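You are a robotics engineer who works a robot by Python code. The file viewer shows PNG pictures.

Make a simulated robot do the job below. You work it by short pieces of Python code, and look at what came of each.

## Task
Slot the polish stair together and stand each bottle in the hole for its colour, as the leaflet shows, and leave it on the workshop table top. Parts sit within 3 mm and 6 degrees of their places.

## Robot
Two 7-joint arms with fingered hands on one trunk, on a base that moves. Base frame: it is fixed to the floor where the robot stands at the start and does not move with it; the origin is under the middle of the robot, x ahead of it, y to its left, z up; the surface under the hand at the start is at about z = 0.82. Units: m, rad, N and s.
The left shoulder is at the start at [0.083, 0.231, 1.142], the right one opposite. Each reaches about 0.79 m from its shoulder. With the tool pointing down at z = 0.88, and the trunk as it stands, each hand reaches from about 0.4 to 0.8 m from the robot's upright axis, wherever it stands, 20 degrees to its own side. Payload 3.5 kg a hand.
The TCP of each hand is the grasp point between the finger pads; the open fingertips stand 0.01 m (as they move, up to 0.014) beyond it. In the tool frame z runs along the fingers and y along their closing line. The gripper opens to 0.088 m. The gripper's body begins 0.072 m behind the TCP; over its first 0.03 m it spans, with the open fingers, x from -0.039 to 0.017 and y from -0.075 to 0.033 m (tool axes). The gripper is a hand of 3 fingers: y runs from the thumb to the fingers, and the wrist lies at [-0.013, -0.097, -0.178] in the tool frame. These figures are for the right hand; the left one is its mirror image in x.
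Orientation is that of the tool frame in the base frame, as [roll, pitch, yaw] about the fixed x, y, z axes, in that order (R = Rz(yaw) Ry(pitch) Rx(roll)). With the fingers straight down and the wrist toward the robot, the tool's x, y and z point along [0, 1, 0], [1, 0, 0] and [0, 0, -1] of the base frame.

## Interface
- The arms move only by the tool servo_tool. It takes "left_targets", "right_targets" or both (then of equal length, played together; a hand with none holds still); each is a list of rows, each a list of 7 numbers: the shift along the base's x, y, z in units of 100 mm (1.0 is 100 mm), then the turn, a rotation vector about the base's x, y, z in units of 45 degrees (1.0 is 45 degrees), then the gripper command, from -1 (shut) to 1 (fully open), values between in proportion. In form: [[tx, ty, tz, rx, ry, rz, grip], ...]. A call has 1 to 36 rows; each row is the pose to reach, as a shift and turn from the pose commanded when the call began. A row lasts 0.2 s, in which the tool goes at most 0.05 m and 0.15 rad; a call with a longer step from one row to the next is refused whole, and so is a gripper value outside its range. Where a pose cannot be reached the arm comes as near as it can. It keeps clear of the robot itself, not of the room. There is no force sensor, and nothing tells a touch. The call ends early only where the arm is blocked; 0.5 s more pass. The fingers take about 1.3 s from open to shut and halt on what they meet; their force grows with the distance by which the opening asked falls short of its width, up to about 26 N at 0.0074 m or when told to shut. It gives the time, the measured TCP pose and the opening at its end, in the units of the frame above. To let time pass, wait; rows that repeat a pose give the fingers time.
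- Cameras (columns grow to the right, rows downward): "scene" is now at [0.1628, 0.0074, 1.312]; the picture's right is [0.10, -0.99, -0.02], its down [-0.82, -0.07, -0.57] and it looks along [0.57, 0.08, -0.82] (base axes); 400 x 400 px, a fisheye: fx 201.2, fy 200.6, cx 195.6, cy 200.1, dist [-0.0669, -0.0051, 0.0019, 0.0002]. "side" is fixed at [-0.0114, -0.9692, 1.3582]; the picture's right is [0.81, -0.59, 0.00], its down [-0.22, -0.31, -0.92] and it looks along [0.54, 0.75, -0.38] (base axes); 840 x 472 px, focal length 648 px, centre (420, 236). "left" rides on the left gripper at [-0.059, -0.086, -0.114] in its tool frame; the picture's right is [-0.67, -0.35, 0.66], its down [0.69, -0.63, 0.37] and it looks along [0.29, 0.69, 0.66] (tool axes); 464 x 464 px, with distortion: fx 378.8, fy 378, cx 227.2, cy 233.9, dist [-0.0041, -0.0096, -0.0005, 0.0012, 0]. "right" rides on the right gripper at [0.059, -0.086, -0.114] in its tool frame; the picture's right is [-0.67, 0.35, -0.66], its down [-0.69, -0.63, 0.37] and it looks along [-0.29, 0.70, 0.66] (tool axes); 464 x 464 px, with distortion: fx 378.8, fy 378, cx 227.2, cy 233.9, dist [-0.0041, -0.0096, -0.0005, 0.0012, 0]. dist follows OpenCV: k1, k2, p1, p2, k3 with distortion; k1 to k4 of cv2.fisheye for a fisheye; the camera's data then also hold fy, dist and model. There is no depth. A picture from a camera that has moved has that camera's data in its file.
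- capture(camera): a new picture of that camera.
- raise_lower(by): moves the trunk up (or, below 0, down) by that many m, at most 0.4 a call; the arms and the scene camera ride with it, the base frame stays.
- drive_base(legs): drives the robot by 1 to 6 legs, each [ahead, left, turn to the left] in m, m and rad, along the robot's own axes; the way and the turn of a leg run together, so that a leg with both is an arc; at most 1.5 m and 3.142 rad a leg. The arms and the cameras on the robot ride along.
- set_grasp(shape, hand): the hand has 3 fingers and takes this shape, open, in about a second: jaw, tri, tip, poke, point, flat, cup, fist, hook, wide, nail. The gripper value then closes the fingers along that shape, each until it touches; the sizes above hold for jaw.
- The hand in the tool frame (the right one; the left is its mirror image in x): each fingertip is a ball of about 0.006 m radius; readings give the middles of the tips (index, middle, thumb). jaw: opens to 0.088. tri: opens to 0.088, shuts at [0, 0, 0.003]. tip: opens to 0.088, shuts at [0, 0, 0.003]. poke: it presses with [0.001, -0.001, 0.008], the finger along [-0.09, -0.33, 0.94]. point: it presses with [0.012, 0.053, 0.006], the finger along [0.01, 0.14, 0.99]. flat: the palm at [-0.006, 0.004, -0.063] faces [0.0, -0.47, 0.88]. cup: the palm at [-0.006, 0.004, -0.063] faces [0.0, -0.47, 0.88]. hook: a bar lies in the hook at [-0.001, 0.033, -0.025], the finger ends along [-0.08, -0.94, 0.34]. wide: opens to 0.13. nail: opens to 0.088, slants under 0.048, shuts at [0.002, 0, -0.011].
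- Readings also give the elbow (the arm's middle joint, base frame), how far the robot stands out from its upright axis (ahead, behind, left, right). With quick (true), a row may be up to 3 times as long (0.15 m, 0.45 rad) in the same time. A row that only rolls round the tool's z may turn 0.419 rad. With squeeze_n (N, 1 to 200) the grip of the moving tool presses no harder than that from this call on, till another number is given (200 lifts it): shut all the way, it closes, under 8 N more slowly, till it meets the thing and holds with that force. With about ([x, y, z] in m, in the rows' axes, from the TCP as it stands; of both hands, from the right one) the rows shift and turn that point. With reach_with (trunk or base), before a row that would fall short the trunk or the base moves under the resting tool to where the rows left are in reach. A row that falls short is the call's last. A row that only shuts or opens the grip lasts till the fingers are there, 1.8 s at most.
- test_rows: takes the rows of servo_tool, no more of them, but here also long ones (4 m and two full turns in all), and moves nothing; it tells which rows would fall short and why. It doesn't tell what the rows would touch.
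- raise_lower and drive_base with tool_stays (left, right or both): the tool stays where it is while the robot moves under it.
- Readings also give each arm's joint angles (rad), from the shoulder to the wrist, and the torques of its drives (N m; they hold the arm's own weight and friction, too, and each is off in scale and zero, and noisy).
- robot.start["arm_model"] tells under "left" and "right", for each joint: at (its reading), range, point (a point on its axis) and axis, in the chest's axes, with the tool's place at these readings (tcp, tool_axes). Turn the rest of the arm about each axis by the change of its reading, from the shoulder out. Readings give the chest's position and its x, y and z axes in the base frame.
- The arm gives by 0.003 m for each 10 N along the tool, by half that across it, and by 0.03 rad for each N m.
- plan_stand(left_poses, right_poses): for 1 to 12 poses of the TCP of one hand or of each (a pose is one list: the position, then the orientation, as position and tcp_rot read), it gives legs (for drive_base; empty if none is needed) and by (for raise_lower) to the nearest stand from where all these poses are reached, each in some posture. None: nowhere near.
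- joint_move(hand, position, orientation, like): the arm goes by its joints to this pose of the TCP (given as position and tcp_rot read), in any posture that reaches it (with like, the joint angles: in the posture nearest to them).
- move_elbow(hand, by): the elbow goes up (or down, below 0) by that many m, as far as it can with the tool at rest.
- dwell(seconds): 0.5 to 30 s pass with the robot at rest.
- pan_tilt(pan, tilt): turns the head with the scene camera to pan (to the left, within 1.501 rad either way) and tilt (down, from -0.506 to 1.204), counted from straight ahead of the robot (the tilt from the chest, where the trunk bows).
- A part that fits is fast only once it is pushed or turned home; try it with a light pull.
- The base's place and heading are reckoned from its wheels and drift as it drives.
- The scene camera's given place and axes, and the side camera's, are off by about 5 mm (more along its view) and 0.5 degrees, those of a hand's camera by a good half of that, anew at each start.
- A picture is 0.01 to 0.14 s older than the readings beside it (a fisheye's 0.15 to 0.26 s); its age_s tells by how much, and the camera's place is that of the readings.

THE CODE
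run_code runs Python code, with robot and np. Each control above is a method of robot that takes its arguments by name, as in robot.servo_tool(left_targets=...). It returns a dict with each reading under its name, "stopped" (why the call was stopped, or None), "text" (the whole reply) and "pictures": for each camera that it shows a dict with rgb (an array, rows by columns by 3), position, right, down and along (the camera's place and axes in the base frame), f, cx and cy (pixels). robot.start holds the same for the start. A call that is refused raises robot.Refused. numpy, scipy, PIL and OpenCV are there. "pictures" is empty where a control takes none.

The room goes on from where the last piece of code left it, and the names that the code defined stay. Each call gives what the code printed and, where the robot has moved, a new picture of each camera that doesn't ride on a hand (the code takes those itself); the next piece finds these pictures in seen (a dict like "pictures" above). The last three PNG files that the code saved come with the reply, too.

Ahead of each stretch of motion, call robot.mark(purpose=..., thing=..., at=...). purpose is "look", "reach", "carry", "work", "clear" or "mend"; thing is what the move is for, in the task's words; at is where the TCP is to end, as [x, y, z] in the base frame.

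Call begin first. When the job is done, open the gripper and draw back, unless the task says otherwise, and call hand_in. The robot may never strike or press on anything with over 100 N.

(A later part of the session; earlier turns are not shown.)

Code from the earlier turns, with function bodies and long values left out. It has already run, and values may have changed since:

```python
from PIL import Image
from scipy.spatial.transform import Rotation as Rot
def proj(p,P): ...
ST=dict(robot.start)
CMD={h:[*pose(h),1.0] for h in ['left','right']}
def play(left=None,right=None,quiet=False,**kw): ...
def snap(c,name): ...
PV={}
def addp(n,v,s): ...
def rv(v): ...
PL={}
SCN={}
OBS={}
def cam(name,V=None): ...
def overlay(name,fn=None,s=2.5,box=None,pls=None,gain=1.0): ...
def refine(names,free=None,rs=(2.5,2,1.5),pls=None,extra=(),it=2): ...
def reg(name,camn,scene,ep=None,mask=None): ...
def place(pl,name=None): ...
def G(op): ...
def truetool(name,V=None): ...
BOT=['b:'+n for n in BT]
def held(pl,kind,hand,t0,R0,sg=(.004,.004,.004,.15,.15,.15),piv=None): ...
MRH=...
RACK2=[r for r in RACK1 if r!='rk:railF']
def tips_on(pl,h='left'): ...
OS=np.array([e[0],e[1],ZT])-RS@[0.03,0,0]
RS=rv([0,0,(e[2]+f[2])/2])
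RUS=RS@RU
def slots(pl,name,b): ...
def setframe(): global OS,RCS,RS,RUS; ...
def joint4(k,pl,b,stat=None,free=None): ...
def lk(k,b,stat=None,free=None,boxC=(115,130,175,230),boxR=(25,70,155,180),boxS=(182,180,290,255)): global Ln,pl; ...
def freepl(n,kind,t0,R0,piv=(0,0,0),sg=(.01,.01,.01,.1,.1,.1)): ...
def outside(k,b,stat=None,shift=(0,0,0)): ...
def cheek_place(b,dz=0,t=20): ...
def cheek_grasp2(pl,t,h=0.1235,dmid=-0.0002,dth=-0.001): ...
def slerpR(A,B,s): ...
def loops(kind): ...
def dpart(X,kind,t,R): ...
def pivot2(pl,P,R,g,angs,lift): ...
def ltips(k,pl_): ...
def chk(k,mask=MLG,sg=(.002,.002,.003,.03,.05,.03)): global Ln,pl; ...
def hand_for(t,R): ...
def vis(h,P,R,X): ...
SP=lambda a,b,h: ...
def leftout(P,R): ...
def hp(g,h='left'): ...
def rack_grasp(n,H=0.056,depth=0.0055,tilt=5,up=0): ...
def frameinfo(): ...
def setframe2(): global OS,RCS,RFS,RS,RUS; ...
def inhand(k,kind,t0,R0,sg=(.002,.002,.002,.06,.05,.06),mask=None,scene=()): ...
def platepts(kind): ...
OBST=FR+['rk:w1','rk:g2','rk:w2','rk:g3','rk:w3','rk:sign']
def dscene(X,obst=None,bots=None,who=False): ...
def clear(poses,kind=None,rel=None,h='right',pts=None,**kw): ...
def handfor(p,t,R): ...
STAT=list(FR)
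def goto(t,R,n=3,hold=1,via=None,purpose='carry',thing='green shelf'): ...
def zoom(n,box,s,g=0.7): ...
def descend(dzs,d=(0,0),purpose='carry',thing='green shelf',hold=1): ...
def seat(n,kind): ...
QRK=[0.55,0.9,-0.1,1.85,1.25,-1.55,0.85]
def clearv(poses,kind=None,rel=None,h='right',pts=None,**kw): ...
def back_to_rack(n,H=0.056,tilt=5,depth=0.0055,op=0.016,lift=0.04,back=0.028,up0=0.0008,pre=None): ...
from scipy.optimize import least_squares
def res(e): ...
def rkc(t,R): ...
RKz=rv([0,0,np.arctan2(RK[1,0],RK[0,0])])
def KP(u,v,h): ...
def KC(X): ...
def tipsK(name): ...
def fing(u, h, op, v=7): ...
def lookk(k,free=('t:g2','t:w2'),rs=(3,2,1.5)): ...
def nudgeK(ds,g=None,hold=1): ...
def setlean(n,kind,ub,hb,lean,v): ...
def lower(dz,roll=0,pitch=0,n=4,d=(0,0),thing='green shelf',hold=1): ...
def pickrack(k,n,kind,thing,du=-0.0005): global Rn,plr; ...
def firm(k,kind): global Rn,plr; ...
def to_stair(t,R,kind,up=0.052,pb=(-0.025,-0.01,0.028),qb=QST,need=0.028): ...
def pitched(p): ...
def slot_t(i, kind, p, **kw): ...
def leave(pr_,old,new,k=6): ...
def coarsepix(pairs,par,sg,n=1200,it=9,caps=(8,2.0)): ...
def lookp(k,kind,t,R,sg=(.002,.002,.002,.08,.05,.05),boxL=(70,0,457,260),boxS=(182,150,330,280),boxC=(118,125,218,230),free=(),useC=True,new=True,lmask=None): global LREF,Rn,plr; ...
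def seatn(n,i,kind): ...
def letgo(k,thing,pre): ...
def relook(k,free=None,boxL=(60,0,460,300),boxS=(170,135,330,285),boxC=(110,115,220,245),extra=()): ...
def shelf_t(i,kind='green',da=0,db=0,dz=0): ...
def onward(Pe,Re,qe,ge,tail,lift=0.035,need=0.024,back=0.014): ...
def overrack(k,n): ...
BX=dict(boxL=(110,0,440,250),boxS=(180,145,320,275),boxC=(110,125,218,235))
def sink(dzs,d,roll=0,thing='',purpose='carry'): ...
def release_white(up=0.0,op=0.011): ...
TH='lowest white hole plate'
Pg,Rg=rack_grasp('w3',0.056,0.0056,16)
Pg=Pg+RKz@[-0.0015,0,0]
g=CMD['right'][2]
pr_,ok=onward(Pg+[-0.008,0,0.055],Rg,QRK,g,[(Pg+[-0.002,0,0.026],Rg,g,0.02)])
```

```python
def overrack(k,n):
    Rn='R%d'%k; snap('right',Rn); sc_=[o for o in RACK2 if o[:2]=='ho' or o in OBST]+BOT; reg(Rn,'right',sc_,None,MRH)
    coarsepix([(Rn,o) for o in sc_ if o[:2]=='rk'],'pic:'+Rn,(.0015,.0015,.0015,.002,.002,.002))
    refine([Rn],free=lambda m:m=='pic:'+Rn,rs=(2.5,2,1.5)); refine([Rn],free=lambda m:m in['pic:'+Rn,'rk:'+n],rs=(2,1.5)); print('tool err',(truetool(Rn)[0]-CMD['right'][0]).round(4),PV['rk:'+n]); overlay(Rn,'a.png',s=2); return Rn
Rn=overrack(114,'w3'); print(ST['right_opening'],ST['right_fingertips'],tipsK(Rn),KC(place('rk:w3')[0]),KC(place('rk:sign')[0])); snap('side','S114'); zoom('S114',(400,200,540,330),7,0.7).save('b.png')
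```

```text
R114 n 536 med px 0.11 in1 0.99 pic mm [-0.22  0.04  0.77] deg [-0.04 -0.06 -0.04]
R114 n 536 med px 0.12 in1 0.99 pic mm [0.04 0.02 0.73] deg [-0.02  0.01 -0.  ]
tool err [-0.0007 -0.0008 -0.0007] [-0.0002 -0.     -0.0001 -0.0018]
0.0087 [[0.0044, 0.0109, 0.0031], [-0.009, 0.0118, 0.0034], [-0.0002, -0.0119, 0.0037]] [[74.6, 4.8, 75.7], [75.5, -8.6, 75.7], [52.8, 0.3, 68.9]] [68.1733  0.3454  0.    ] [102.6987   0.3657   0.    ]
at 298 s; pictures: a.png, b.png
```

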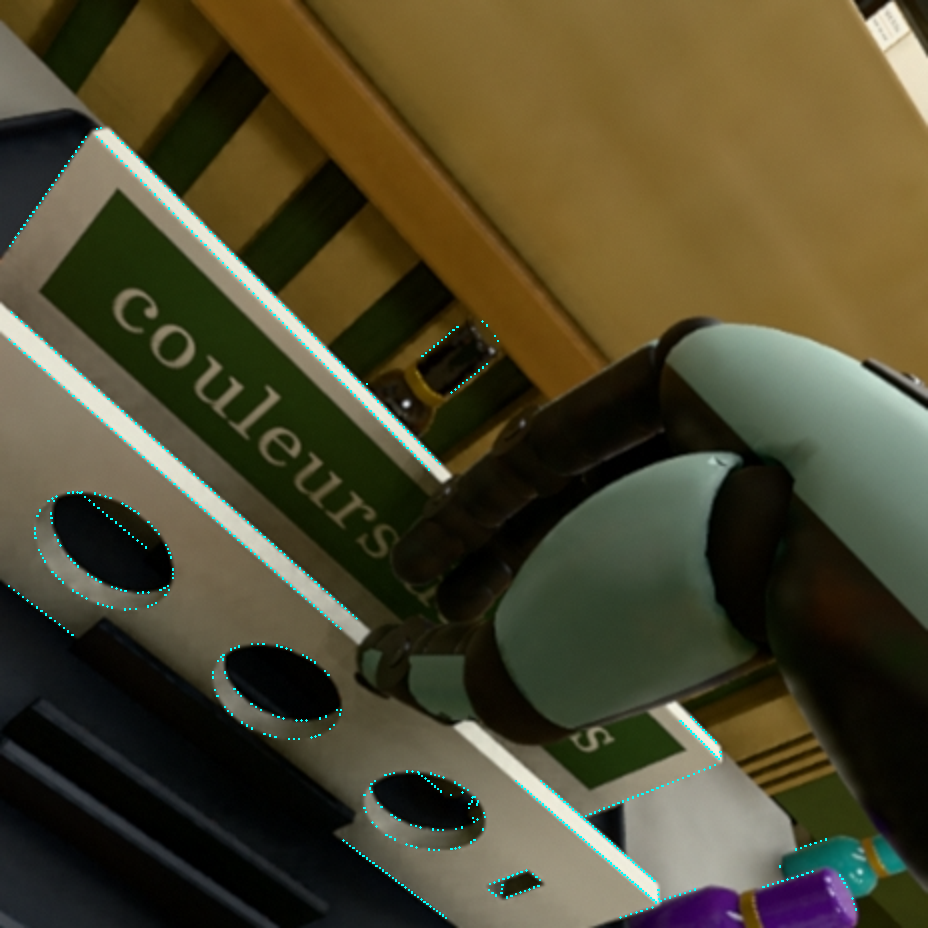

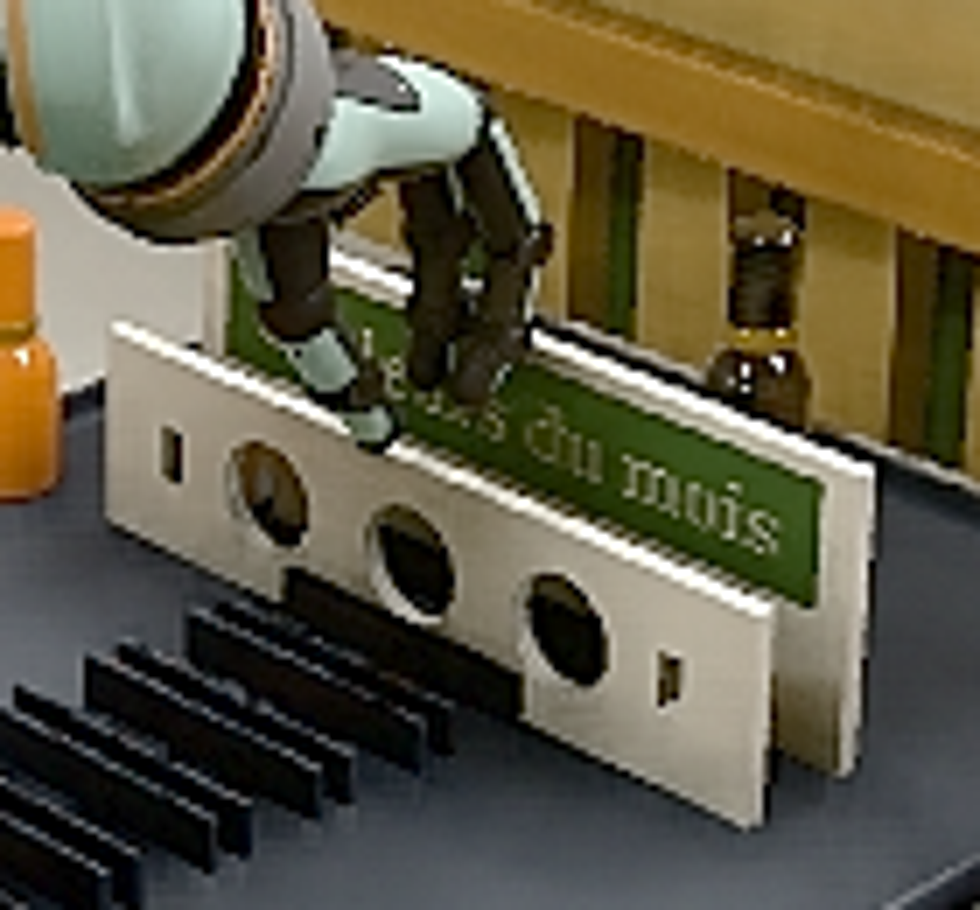

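```python
pickrack(114,'w3','white',TH,du=0.0005)
```

```text
right pos [ 0.6253 -0.1967  0.8762] err mm [-0.4 -0.1 -0.9] rot err deg [ 0.24  0.25 -0.01] open 0.005 q [0.86, 0.771, -0.326, 1.34, 0.984, -1.052, 0.524]
t 300.3
opening 0.005 [[0.0051, 0.0078, 0.0031], [-0.009, 0.0081, 0.003], [-0.0001, -0.0058, 0.0016]]
right pos [ 0.6263 -0.1965  0.8983] err mm [ 0.6  0.1 -0.8] rot err deg [ 0.24  0.25 -0.01] open 0.0056 q [0.888, 0.791, -0.318, 1.36, 1.018, -1.108, 0.546]
t 301.8
opening 0.0056
coarse 0.09
R115 n 419 med px 0.07 in1 1.00 pic mm [0. 0. 0.] deg [0. 0. 0.]
h:r115 mm [ 0.04 -0.77 -0.19] deg [-7.63  0.13  2.38]
tips in part frame [[6.9, 49.6, 7.2], [-8.1, 48.7, 7.6], [0.2, 47.9, -6.7]]
in hand mm [-0.1 -6.3 49.9] deg about tool xyz [8.59 0.47 2.3 ] [[0.006, 0.0085, 0.0019], [-0.009, 0.0081, 0.003], [-0.0001, -0.0058, 0.0016]]
at 302 s; pictures: scene, side, a.png
```

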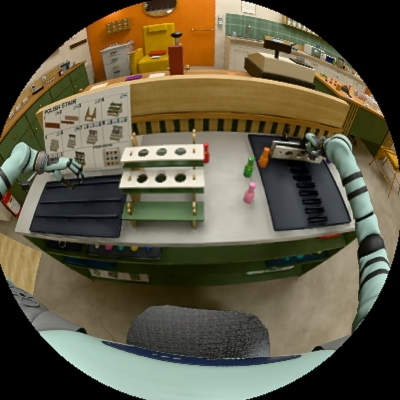

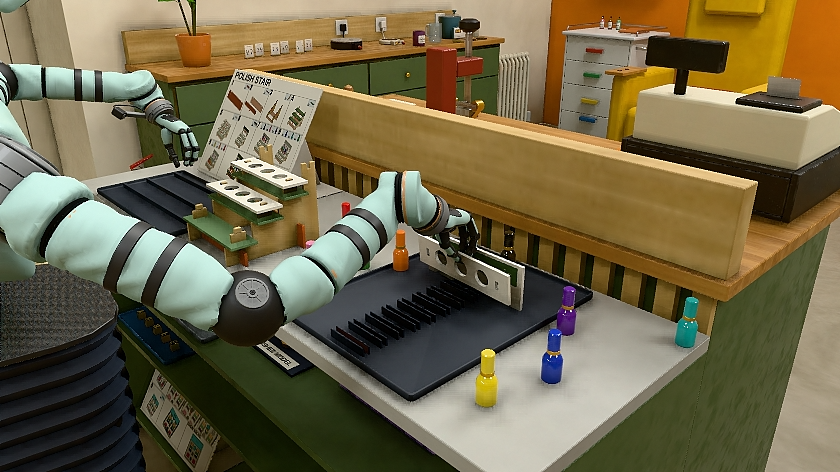

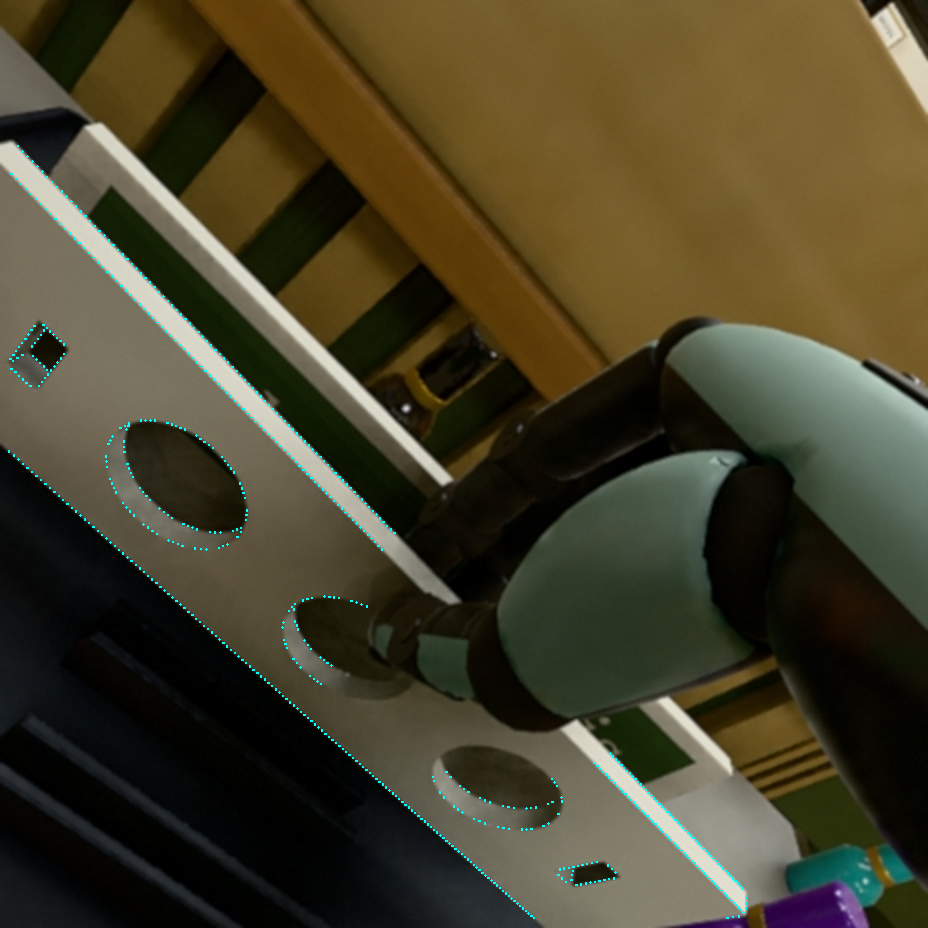

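```python
firm(116,'white')
pr_,Ph,ok=to_stair(slot_t(0,'white',5,da=-0.013,dz=0.024),pitched(5),'white',up=0.06,qb=[1.49,0.06,-1.37,1.82,1.39,-2.33,-0.47],pb=(-0.015,-0.01,0.035))
```

```text
right pos [ 0.6241 -0.1976  0.9064] err mm [-1.6 -1.  -0.7] rot err deg [ 0.12  0.23 -0.01] open 0.0032 q [0.894, 0.799, -0.314, 1.374, 1.03, -1.129, 0.557]
t 302.6
coarse 0.09
R116 n 421 med px 0.08 in1 1.00 pic mm [0. 0. 0.] deg [0. 0. 0.]
h:r116 mm [0.29 0.52 0.15] deg [-0.72 -0.97  1.09]
tips in part frame [[6.7, 47.9, 5.8], [-11.2, 48.5, 6.4], [1.4, 48.1, -6.5]]
in hand mm [-0.5 -5.2 50.2] deg about tool xyz [ 7.84 -0.4   3.45] [[0.006, 0.0075, 0.0036], [-0.0119, 0.0071, 0.0029], [0.0014, -0.005, 0.0016]]
0.0032
31 0.1 [ 1.61  0.06 -1.31  1.92  1.8  -2.59 -0.21]
12p:sign 14p:sign 26p:sign 26prange 36prange 40pgreen 47pgreen 58pgreen 61p:pink 63p:pink 66p:pink 64ps:w2 60ps:w2 61ps:w2 62ps:w2 53ps:w3 43ps:w3 34ps:w3 31ps:w3 32ps:w3 33ps:w3 31ps:w2 30ps:w2 29ps:w2 29ps:w2 30ps:w2 29ps:w2 22ps:w2 16ps:w2 14ps:cR 14ps:cR
every row is in reach
at 303 s; pictures: scene, side, a.png
```

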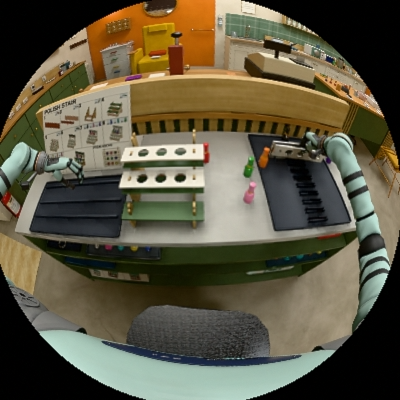

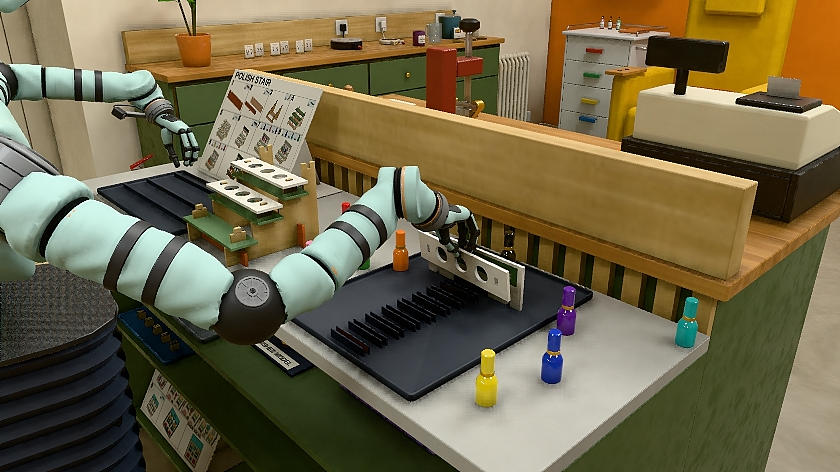

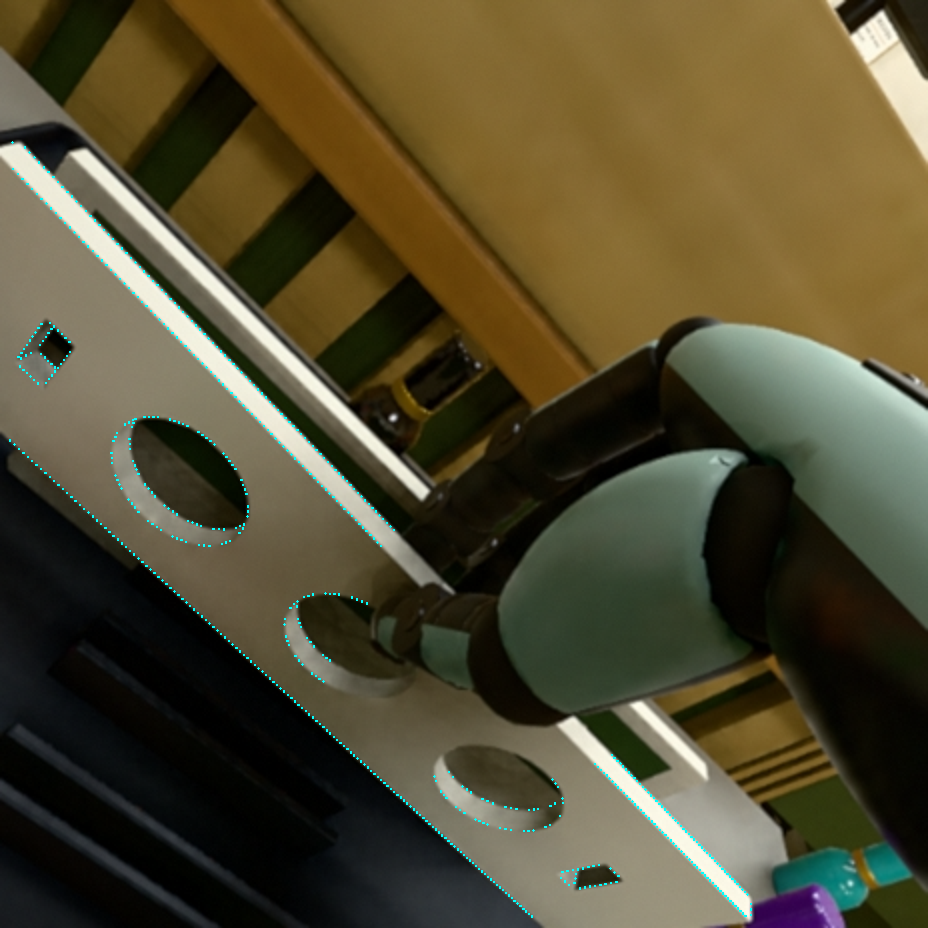

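```python
robot.mark(purpose='carry',thing=TH,at=[float(x) for x in Ph])
play(right=pr_)
BX=dict(boxL=(140,0,464,250),boxS=(170,150,320,285),boxC=(110,130,218,240))
lookp(117,'white',slot_t(0,'white',5),pitched(5),useC=False,**BX); frameinfo()
```

```text
right pos [0.3227 0.2408 0.9163] err mm [-3.4  0.2  0.4] rot err deg [ 0.32 -0.55  0.45] open 0.0005 q [1.655, 0.052, -1.442, 1.843, 1.585, -2.3, -0.363]
t 309.3
coarse 0.82
R117 n 107 med px 0.79 in1 0.63 pic mm [0. 0. 0.] deg [0. 0. 0.]
h:r117 mm [ 2.21 -3.57  3.11] deg [  3.96   0.04 -11.24]
L117 n 485 med px 0.81 in1 0.59 pic mm [ 1.08 -0.74  0.77] deg [ 0.01 -0.01 -0.2 ]
search 0.89 [ 4.8  1.9 -5.4]
R117 n 377 med px 0.67 in1 0.68 pic mm [ 3.7   0.85 -4.38] deg [ 0.1  -0.09  0.28]
L117 n 481 med px 0.68 in1 0.65 pic mm [ 1.11 -0.43  0.47] deg [-0.05  0.08 -0.36]
S117 n 311 med px 0.69 in1 0.70 pic mm [0. 0. 0.] deg [0. 0. 0.]
tips in part frame [[1.8, 51.0, 9.9], [-12.7, 49.8, 10.9], [-12.2, 53.5, -0.9]]
in hand deg [11.59 -0.46 -8.4 ] open 0.0005
left slot off (a,b,h) [-21.8    0.32  15.72]
right slot off (a,b,h) [-15.03   3.89  49.68]
rot deg [-11.43  -4.43   2.74]
s:cL posts (a,b) err mm [[0.1, -0.3, -0.4], [0.0, -0.1, -0.3], [-0.1, 0.1, -0.2], [-0.1, 0.3, -0.1]]
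s:cR posts (a,b) err mm [[0.0, -0.1, -0.2], [-0.0, 0.1, -0.2], [-0.0, 0.3, -0.1], [-0.1, 0.4, -0.1]]
at 309 s; pictures: scene, side, a.png
```

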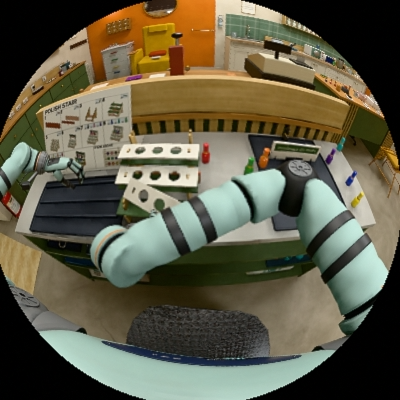

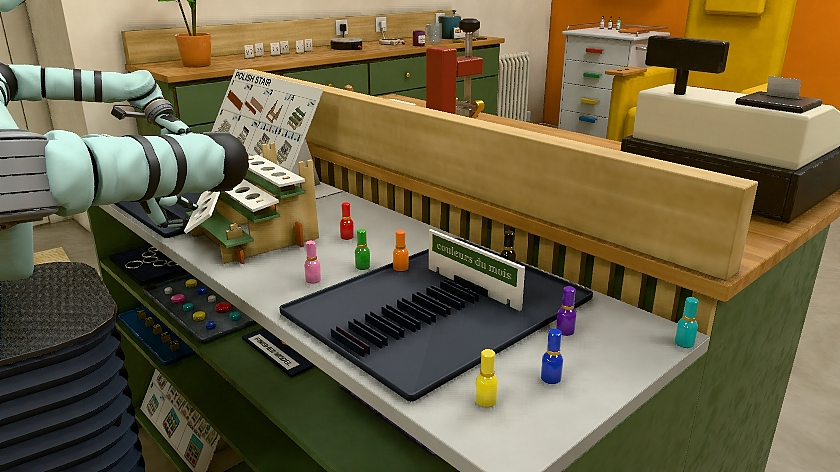

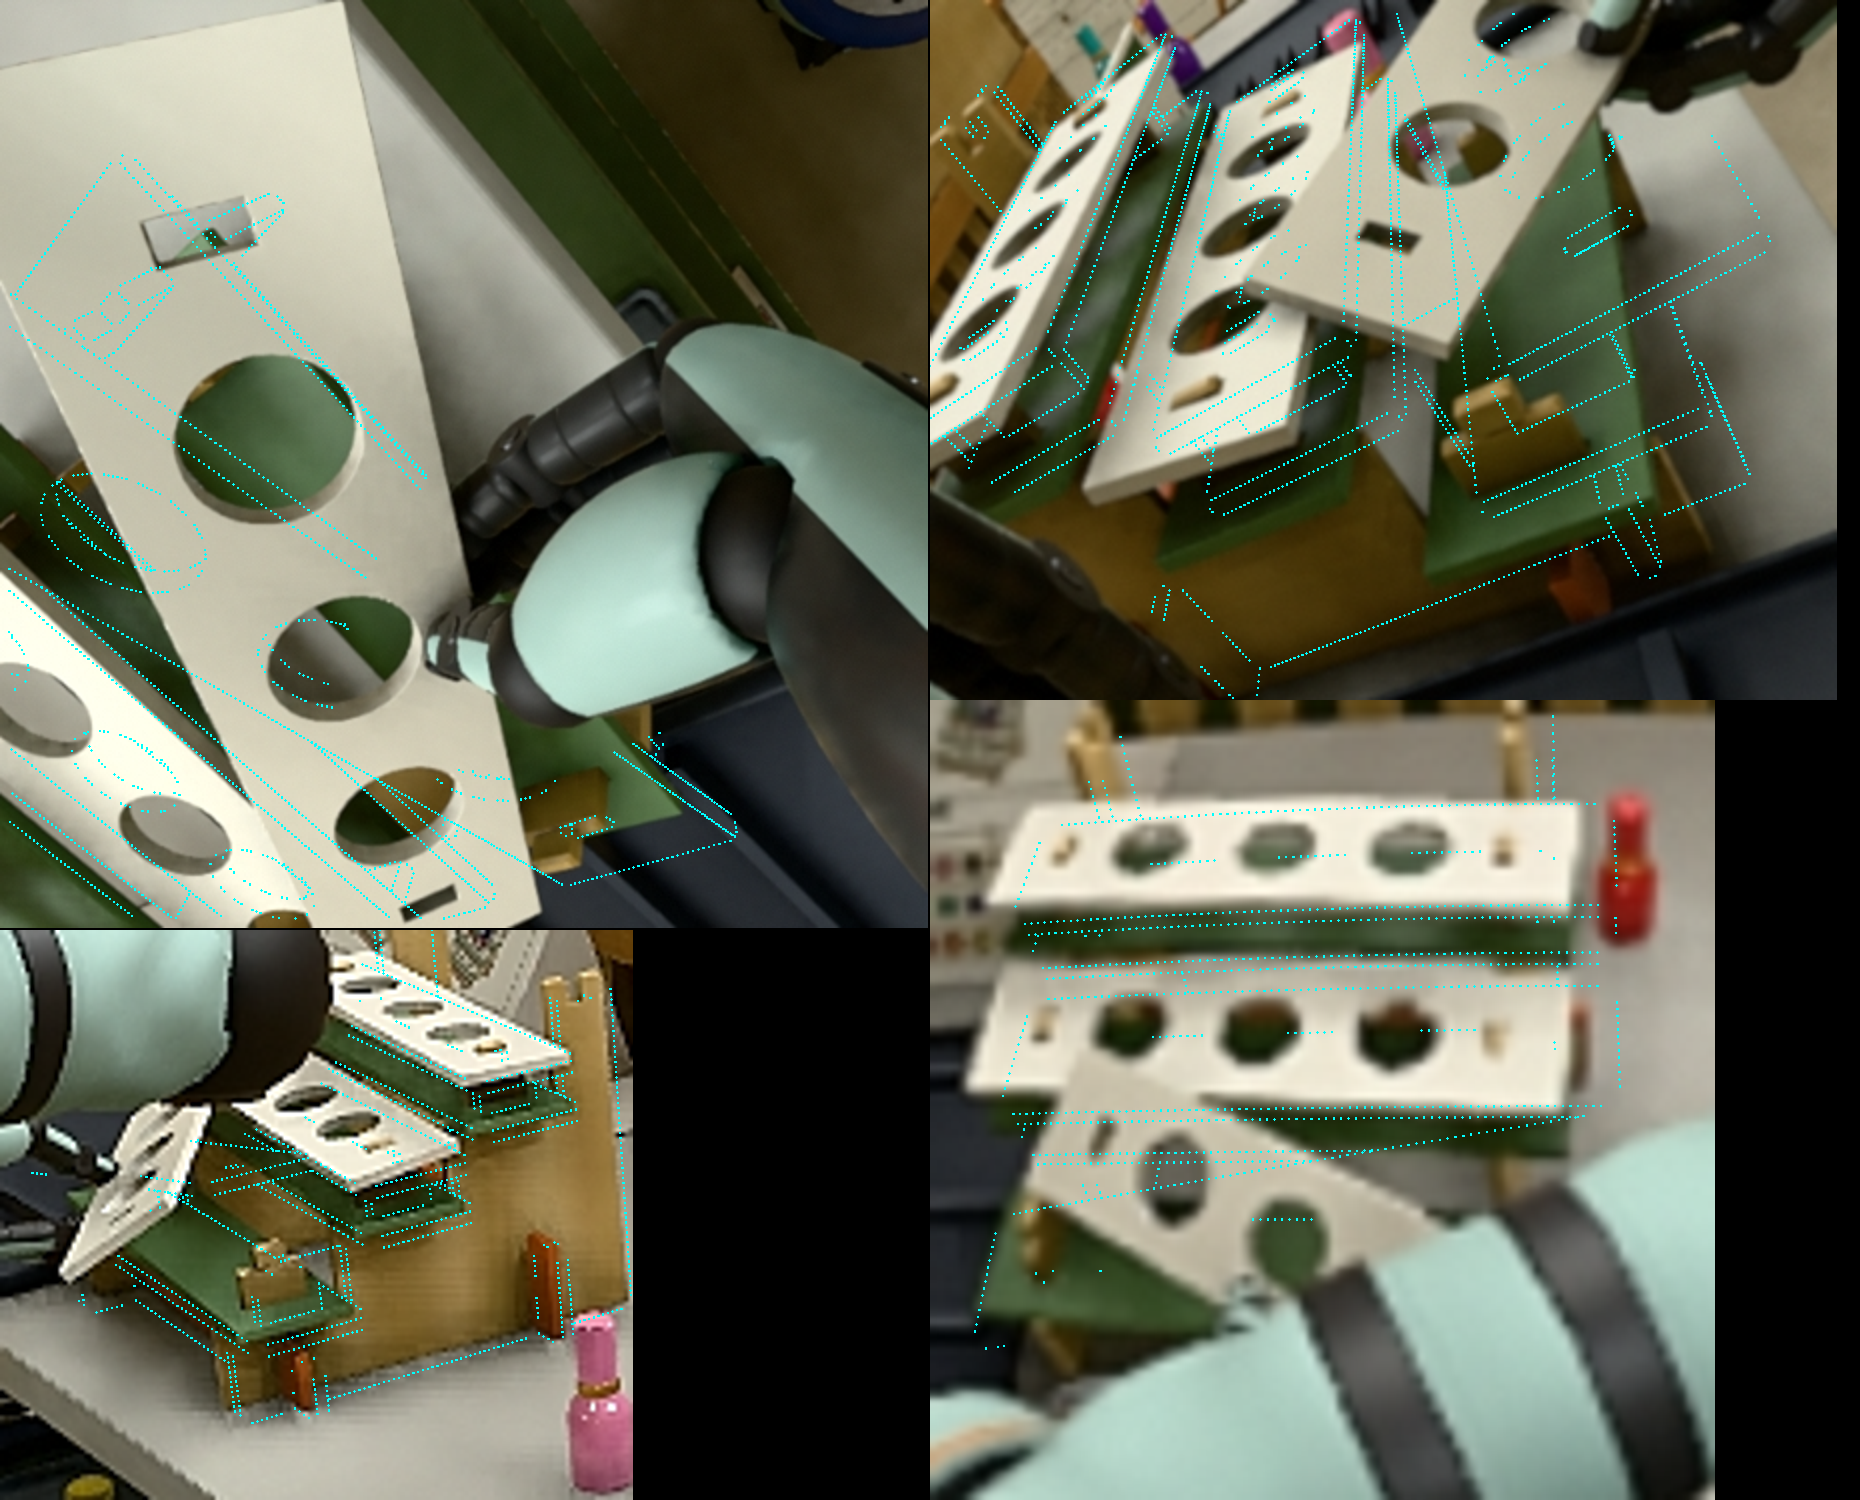

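```python
print(ST['text'])
im=Image.new('RGB',(1860,1860)); im.paste(zoom('R117',(0,0,464,464),2,0.7),(0,0)); im.paste(zoom('L117',(0,0,464,464),2,0.7),(930,0)); im.paste(zoom('S117',(140,135,330,285),4.9,0.8),(0,930)); im.paste(zoom('C117',(100,120,225,245),7.4,0.9),(930,930)); im.save('a.png')
```

```text
time: 309.3
left_position: [0.3753, 0.4993, 0.939]
left_tcp_rot: [2.924, 0.169, 0.519]
left_opening: 0.0172
left_shape: jaw
left_fingertips: [[-0.0052, 0.0154, 0.0024], [0.0094, 0.0149, 0.0034], [0.0, -0.0169, 0.0025]]
left_joint angles: [0.368, 1.637, -0.325, 1.649, 2.82, -1.244, -0.757]
left_joint torques: [8.02, 11.47, 5.91, 0.06, 0.29, 0.24, 0.21]
left_elbow: [0.0585, 0.6501, 1.1323]
right_position: [0.3227, 0.2408, 0.9163]
right_tcp_rot: [-1.785, -0.056, -1.46]
right_opening: 0.0005
right_shape: jaw
right_fingertips: [[0.0051, 0.0068, 0.0034], [-0.0091, 0.0096, 0.0049], [-0.0102, -0.0011, -0.0011]]
right_joint angles: [1.655, 0.052, -1.442, 1.843, 1.585, -2.3, -0.363]
right_joint torques: [9.58, 2.32, 5.09, -0.3, 0.16, -0.03, -0.22]
right_elbow: [0.2921, -0.0185, 1.0831]
right joints allow a turn about the tool's z of: [3.316, -0.524]
trunk travel left (down, up): [-0.199, 0.255]
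robot x, y, heading: [-0.0715, 0.1137, 0.0]
stands out: [0.485, 0.264, 0.603, 0.31]
chest position: [-0.0482, 0.1175, 1.1206]
chest axes: [[0.9848, -0.0044, -0.1735], [0.0042, 1.0, -0.0018], [0.1735, 0.0011, 0.9848]]
head pan, tilt: [0.106, 0.791]
at 309 s; pictures: a.png
```

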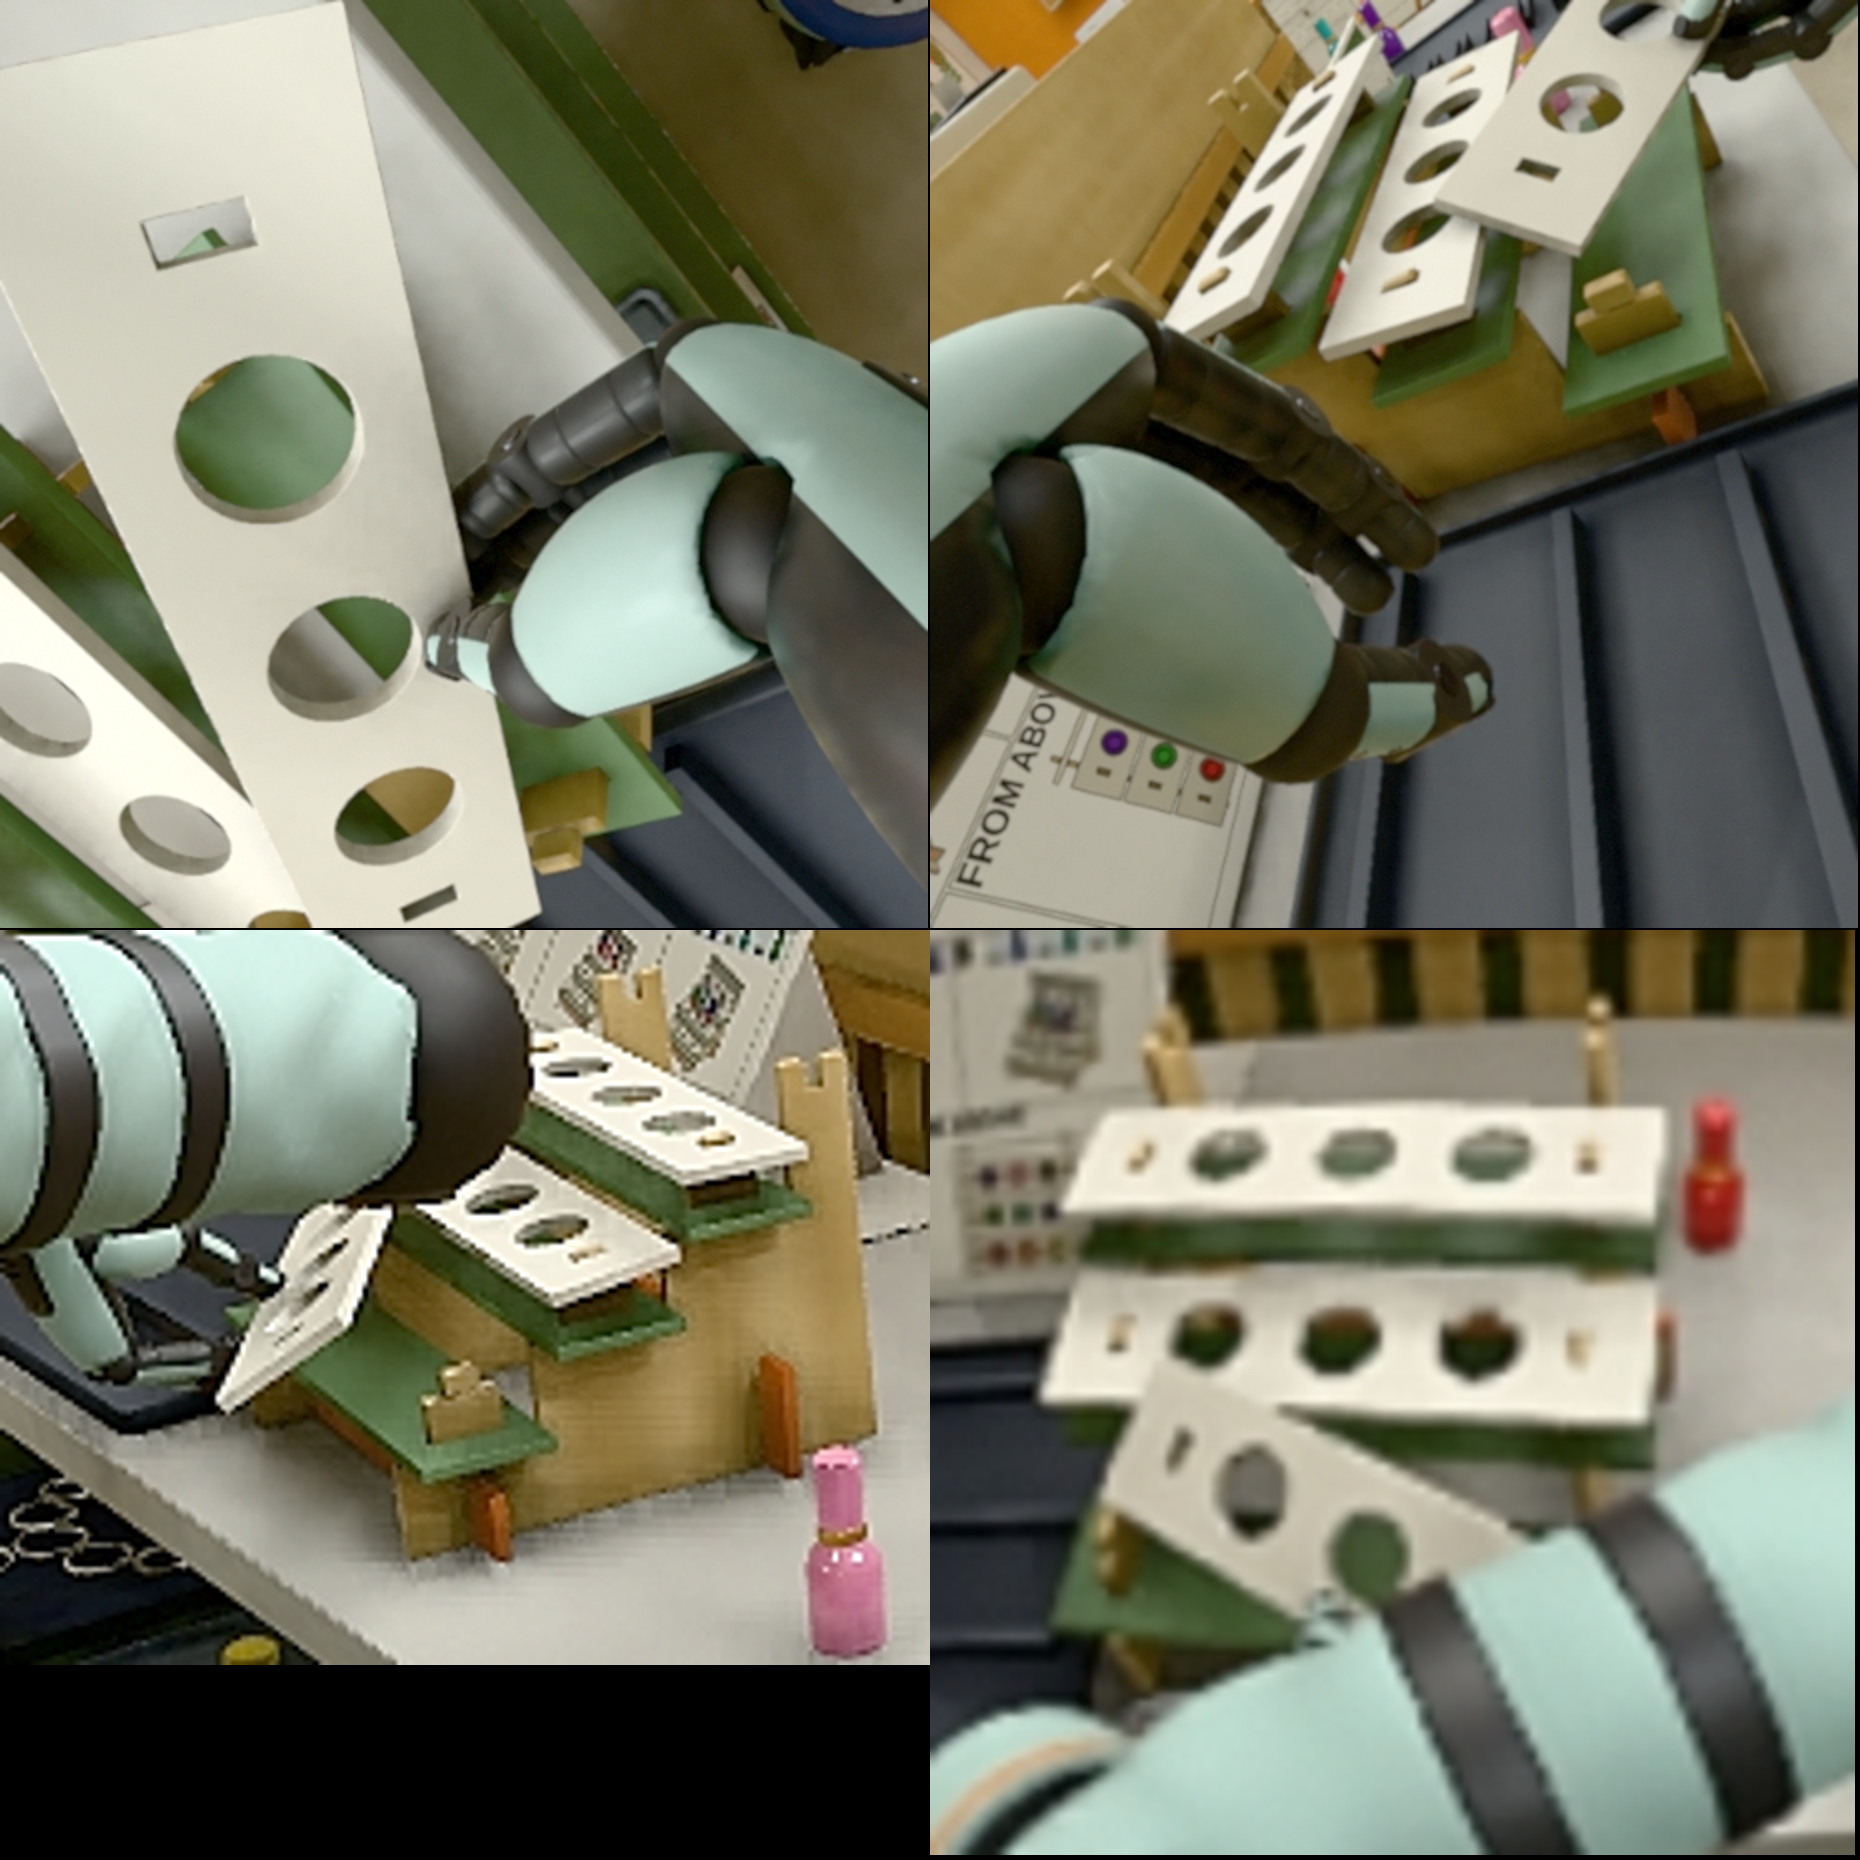

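```python
PV['pic:R117'][:]=np.r_[-0.001,0.0008,-0.0008,0,0,0]; PV['pic:L117'][:]=PV['pic:L113']
cR,cL,cS=cam('R117'),cam('L117'),cam('S117')
# held plate: top face is local z=-0.003; local x=+ is the right end, y=56 the near edge
h2=lambda z:np.array(z)/2-0.5
obs=[(cR,h2((344,1)),(.11,.056)),(cR,h2((541,913)),(-.11,.056)),(cR,h2((198,233)),(.085,.028)),(cR,h2((429,903)),(-.085,.028)),(cR,h2((269,439)),(.05,.028)),(cR,h2((343,658)),(0,.028)),(cR,h2((398,815)),(-.05,.028)),
 (cL,h2((1434-930,203)),(-.11,0)),(cL,h2((1580-930,245)),(-.11,.056)),(cL,h2((1538-930,169)),(-.085,.028)),(cL,h2((1581-930,103)),(-.05,.028))]
t0,R0=place('h:r117','R117')
def res(e): 
    R=rv(e[3:])@RFS; return np.ravel([proj(c,shelf_t(0,'white')+e[:3]+R@[*l,-.003])-u for c,u,l in obs])
s=least_squares(res,np.r_[0,0,0.04,0,-0.4,-0.5]); print(s.fun.round(1))
tP,RP=shelf_t(0,'white')+s.x[:3],rv(s.x[3:])@RFS
Pt,Rt=truetool('R117'); held('h:r117','white','right',Rt.T@(tP-Pt),Rt.T@RP); plr='h:r117'
reg('R117','right',[plr],None,MRH); PV['pic:R117'][:]=np.r_[-0.001,0.0008,-0.0008,0,0,0]
refine(['R117'],free=lambda n:n==plr,rs=(3,2,1.5),pls=[plr]); tips_on(plr,'right')
tP,RP=place(plr,'R117')
for x in(-.11,.11):
    for y in(0,.056): print(x,y,((tP+RP@[x,y,0]-OS)@RS*1e3).round(1))
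print('rot',np.degrees(Rot.from_matrix(RP@RFS.T).as_rotvec())@RS)
# stair: rigid shift from corner points
PLOLD={o:place(o) for o in STAT}
def top(o,x,y): t,R=PLOLD[o]; return t+R@[x,y,-.003]
s3=lambda z:np.array([140,135])+(np.array(z)-[0,930])/4.9-0.5
ob2=[(cL,h2((1321-930,347)),top('s:w2',-.11,0)),(cL,h2((1466-930,308)),top('s:w2',-.11,.056)),(cL,h2((1563-930,405)),top('s:g1',-.11,0)),(cL,h2((1725-930,357)),top('s:g1',-.11,.056)),(cL,h2((1375-930,398)),top('s:g2',-.11,0)),(cL,h2((1400-930,82)),top('s:g3',.11,.056)),
 (cS,s3((428,1470)),top('s:g1',.11,.056)),(cS,s3((555,1440)),top('s:g1',.11,0)),(cS,s3((683,1172)),top('s:w3',.11,.056)),(cS,s3((807,1148)),top('s:w3',.11,0)),(cR,h2((683,813)),top('s:g1',-.11,.056))]
cen=SP(0.1,0,0)
def res2(e): return np.ravel([proj(c,cen+rv([0,0,e[2]])@(X-cen)+[e[0],e[1],0])-u for c,u,X in ob2])
s2=least_squares(res2,np.zeros(3),loss='soft_l1'); print(s2.x[:2]@RS[:2,:2]*1e3,np.degrees(s2.x[2]),s2.fun.round(1))
```

```text
[-1.2 -0.9  0.3  0.6  0.7 -0.5 -0.3 -0.9  0.7  0.9  0.8  0.   0.3  0.1 -1.2 -0.7 -0.2 -0.1 -0.8  1.  -0.1  0.5]
R117 n 699 med px 0.43 in1 0.66 pic mm [-1.   0.8 -0.8] deg [0. 0. 0.]
tips in part frame [[9.0, 45.1, 6.3], [-3.4, 52.7, 5.6], [-2.7, 49.8, -6.3]]
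-0.11 0 [ 86.   78.5 115.8]
-0.11 0.056 [ 45.7 102.7  85.5]
0.11 0 [ -29.4 -108.7  120.7]
0.11 0.056 [-69.8 -84.5  90.3]
rot [-10.2581 -31.6569 -30.4254]
[ 7.91   15.1424] -3.4900962191439646 [ 3.5  5.  -2.2 -7.8  0.1  3.   1.  -2.  -3.1  0.9  0.5 -5.1 -0.9  0.2  0.8 -0.7  0.3  0.2  0.7 -0.4 -0.3 -0. ]
at 309 s; pictures: none, as the robot has not moved
```

```python
A=rv([0,0,s2.x[2]]); addp('stair',np.zeros(6),(.01,.01,.0003,.003,.003,.1))
def grouped(o,t0,R0,piv):
    addp(o,np.zeros(6),(.003,.003,.003,.04,.04,.02)); pv=t0+R0@np.array(piv,float); kind=PL[o][0]; c0=cen.copy()
    def f(V,name=None):
        e=V[o]; B=rv(e[3:]); t=pv+B@(t0-pv)+e[:3]; R=B@R0; g=V['stair']; C=rv(g[3:]); return c0+C@(t-c0)+g[:3],C@R
    PL[o]=(kind,f,lambda name:[o,'stair'])
for o in STAT:
    t,R=PLOLD[o]; grouped(o,cen+A@(t-cen)+[s2.x[0],s2.x[1],0],A@R,(0.1,0,0) if o[:3]=='s:c' else (0,0.028,0))
for k_ in [k_ for k_ in OBS if k_[1] in STAT]: del OBS[k_]
ns=['R117','L117','S117']
SCN['R117']=[plr]+STAT
print(coarsepix([(n,o) for n in ns for o in STAT],'stair',(.004,.004,.0002,.01,.005,.03),it=12,caps=(12,2.5)),PV['stair'])
for o in STAT[:2]+STAT[4:]:
    print(o,round(coarsepix([(n,o) for n in ns],o,(.002,.002,.002,.03,.02,.01)),2),PV[o].round(4))
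refine(ns,free=lambda n:n in STAT+['stair',plr,'pic:R117','pic:L117'],rs=(2.5,2,1.5))
def show(k):
    im=Image.new('RGB',(1860,1660)); im.paste(overlay('R%d'%k,s=2),(0,0)); im.paste(overlay('L%d'%k,s=2.4,box=(60,0,447,280)),(930,0)); im.paste(overlay('S%d'%k,s=4.9,box=(140,135,330,285)),(0,930)); im.paste(overlay('C%d'%k,s=7.4,box=(100,120,225,245)),(930,700)); im.save('a.png')
show(117)
def parts():
    for o in STAT:
        t,R=place(o); kind=PL[o][0]
        if kind=='cheek': print(o,[((t+R@[a,h,0]-OS)@RS*1e3).round(1).tolist() for a,h in((0,0),(.21,0),(.195,.17))])
        else: print(o,[((t+R@[x,0.028 if kind in('green','white') else 0,0]-OS)@RS*1e3).round(1).tolist() for x in(-.085,.085)],np.degrees(Rot.from_matrix(R@(RFS if kind in('green','white') else RUS).T).as_rotvec()@RS).round(2))
setframe2(); parts()
```

```text
0.48791827916989344 [-0.001   0.0005 -0.0003  0.0001  0.0049 -0.0042]
s:cL 0.51 [ 0.0004 -0.0022  0.0001 -0.0272 -0.0007 -0.0092]
s:cR 0.48 [ 0.0002  0.0003  0.0002 -0.0078 -0.0076  0.0058]
s:g3 0.39 [-0.0021  0.0039  0.0005  0.0074  0.0124  0.0099]
s:g2 0.39 [-0.0002  0.0003  0.0004 -0.0006 -0.0064 -0.0067]
s:g1 0.31 [ 0.0001 -0.0005 -0.0001 -0.0014  0.0034 -0.0033]
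s:w3 0.25 [ 0.0004  0.0005 -0.0007 -0.0001 -0.0068 -0.0023]
s:w2 0.48 [-0.0008  0.0023  0.0018  0.0086 -0.0792 -0.0162]
R117 n 826 med px 0.19 in1 0.96 pic mm [-1.19  0.96 -0.35] deg [ 0.    0.12 -0.02]
L117 n 947 med px 0.19 in1 0.94 pic mm [ 0.43 -0.2  -0.09] deg [ 0.09 -0.01  0.09]
S117 n 332 med px 0.20 in1 0.95 pic mm [0. 0. 0.] deg [0. 0. 0.]
frame [0.3376 0.2659 0.8212] 1.85 spacing 170.35
s:cL [[0.3, 81.2, -1.2], [210.3, 81.8, -0.6], [194.8, 88.1, 169.3]]
s:cR [[0.1, -89.0, -1.0], [210.1, -89.2, -0.8], [195.0, -82.5, 169.1]]
t:railF2 [[31.0, -85.8, -1.8], [29.2, 84.2, 1.1]] [0.97 0.1  0.63]
t:railB2 [[159.7, -87.8, -0.7], [159.3, 82.2, 0.0]] [ 0.25 -0.35  0.13]
s:g3 [[150.1, 86.0, 114.4], [149.4, -84.0, 114.7]] [-0.1   0.36 -0.25]
s:g2 [[89.7, 83.7, 78.7], [88.5, -86.3, 79.2]] [-0.17  0.05 -0.41]
s:g1 [[29.7, 82.6, 42.2], [29.6, -87.4, 42.3]] [-0.02  0.4  -0.03]
s:w3 [[150.4, 86.5, 138.4], [150.5, -83.5, 138.5]] [-0.03 -0.23  0.03]
s:w2 [[90.1, 85.4, 104.2], [89.9, -84.6, 104.2]] [-0.02 -7.65 -0.05]
at 309 s; pictures: a.png
```

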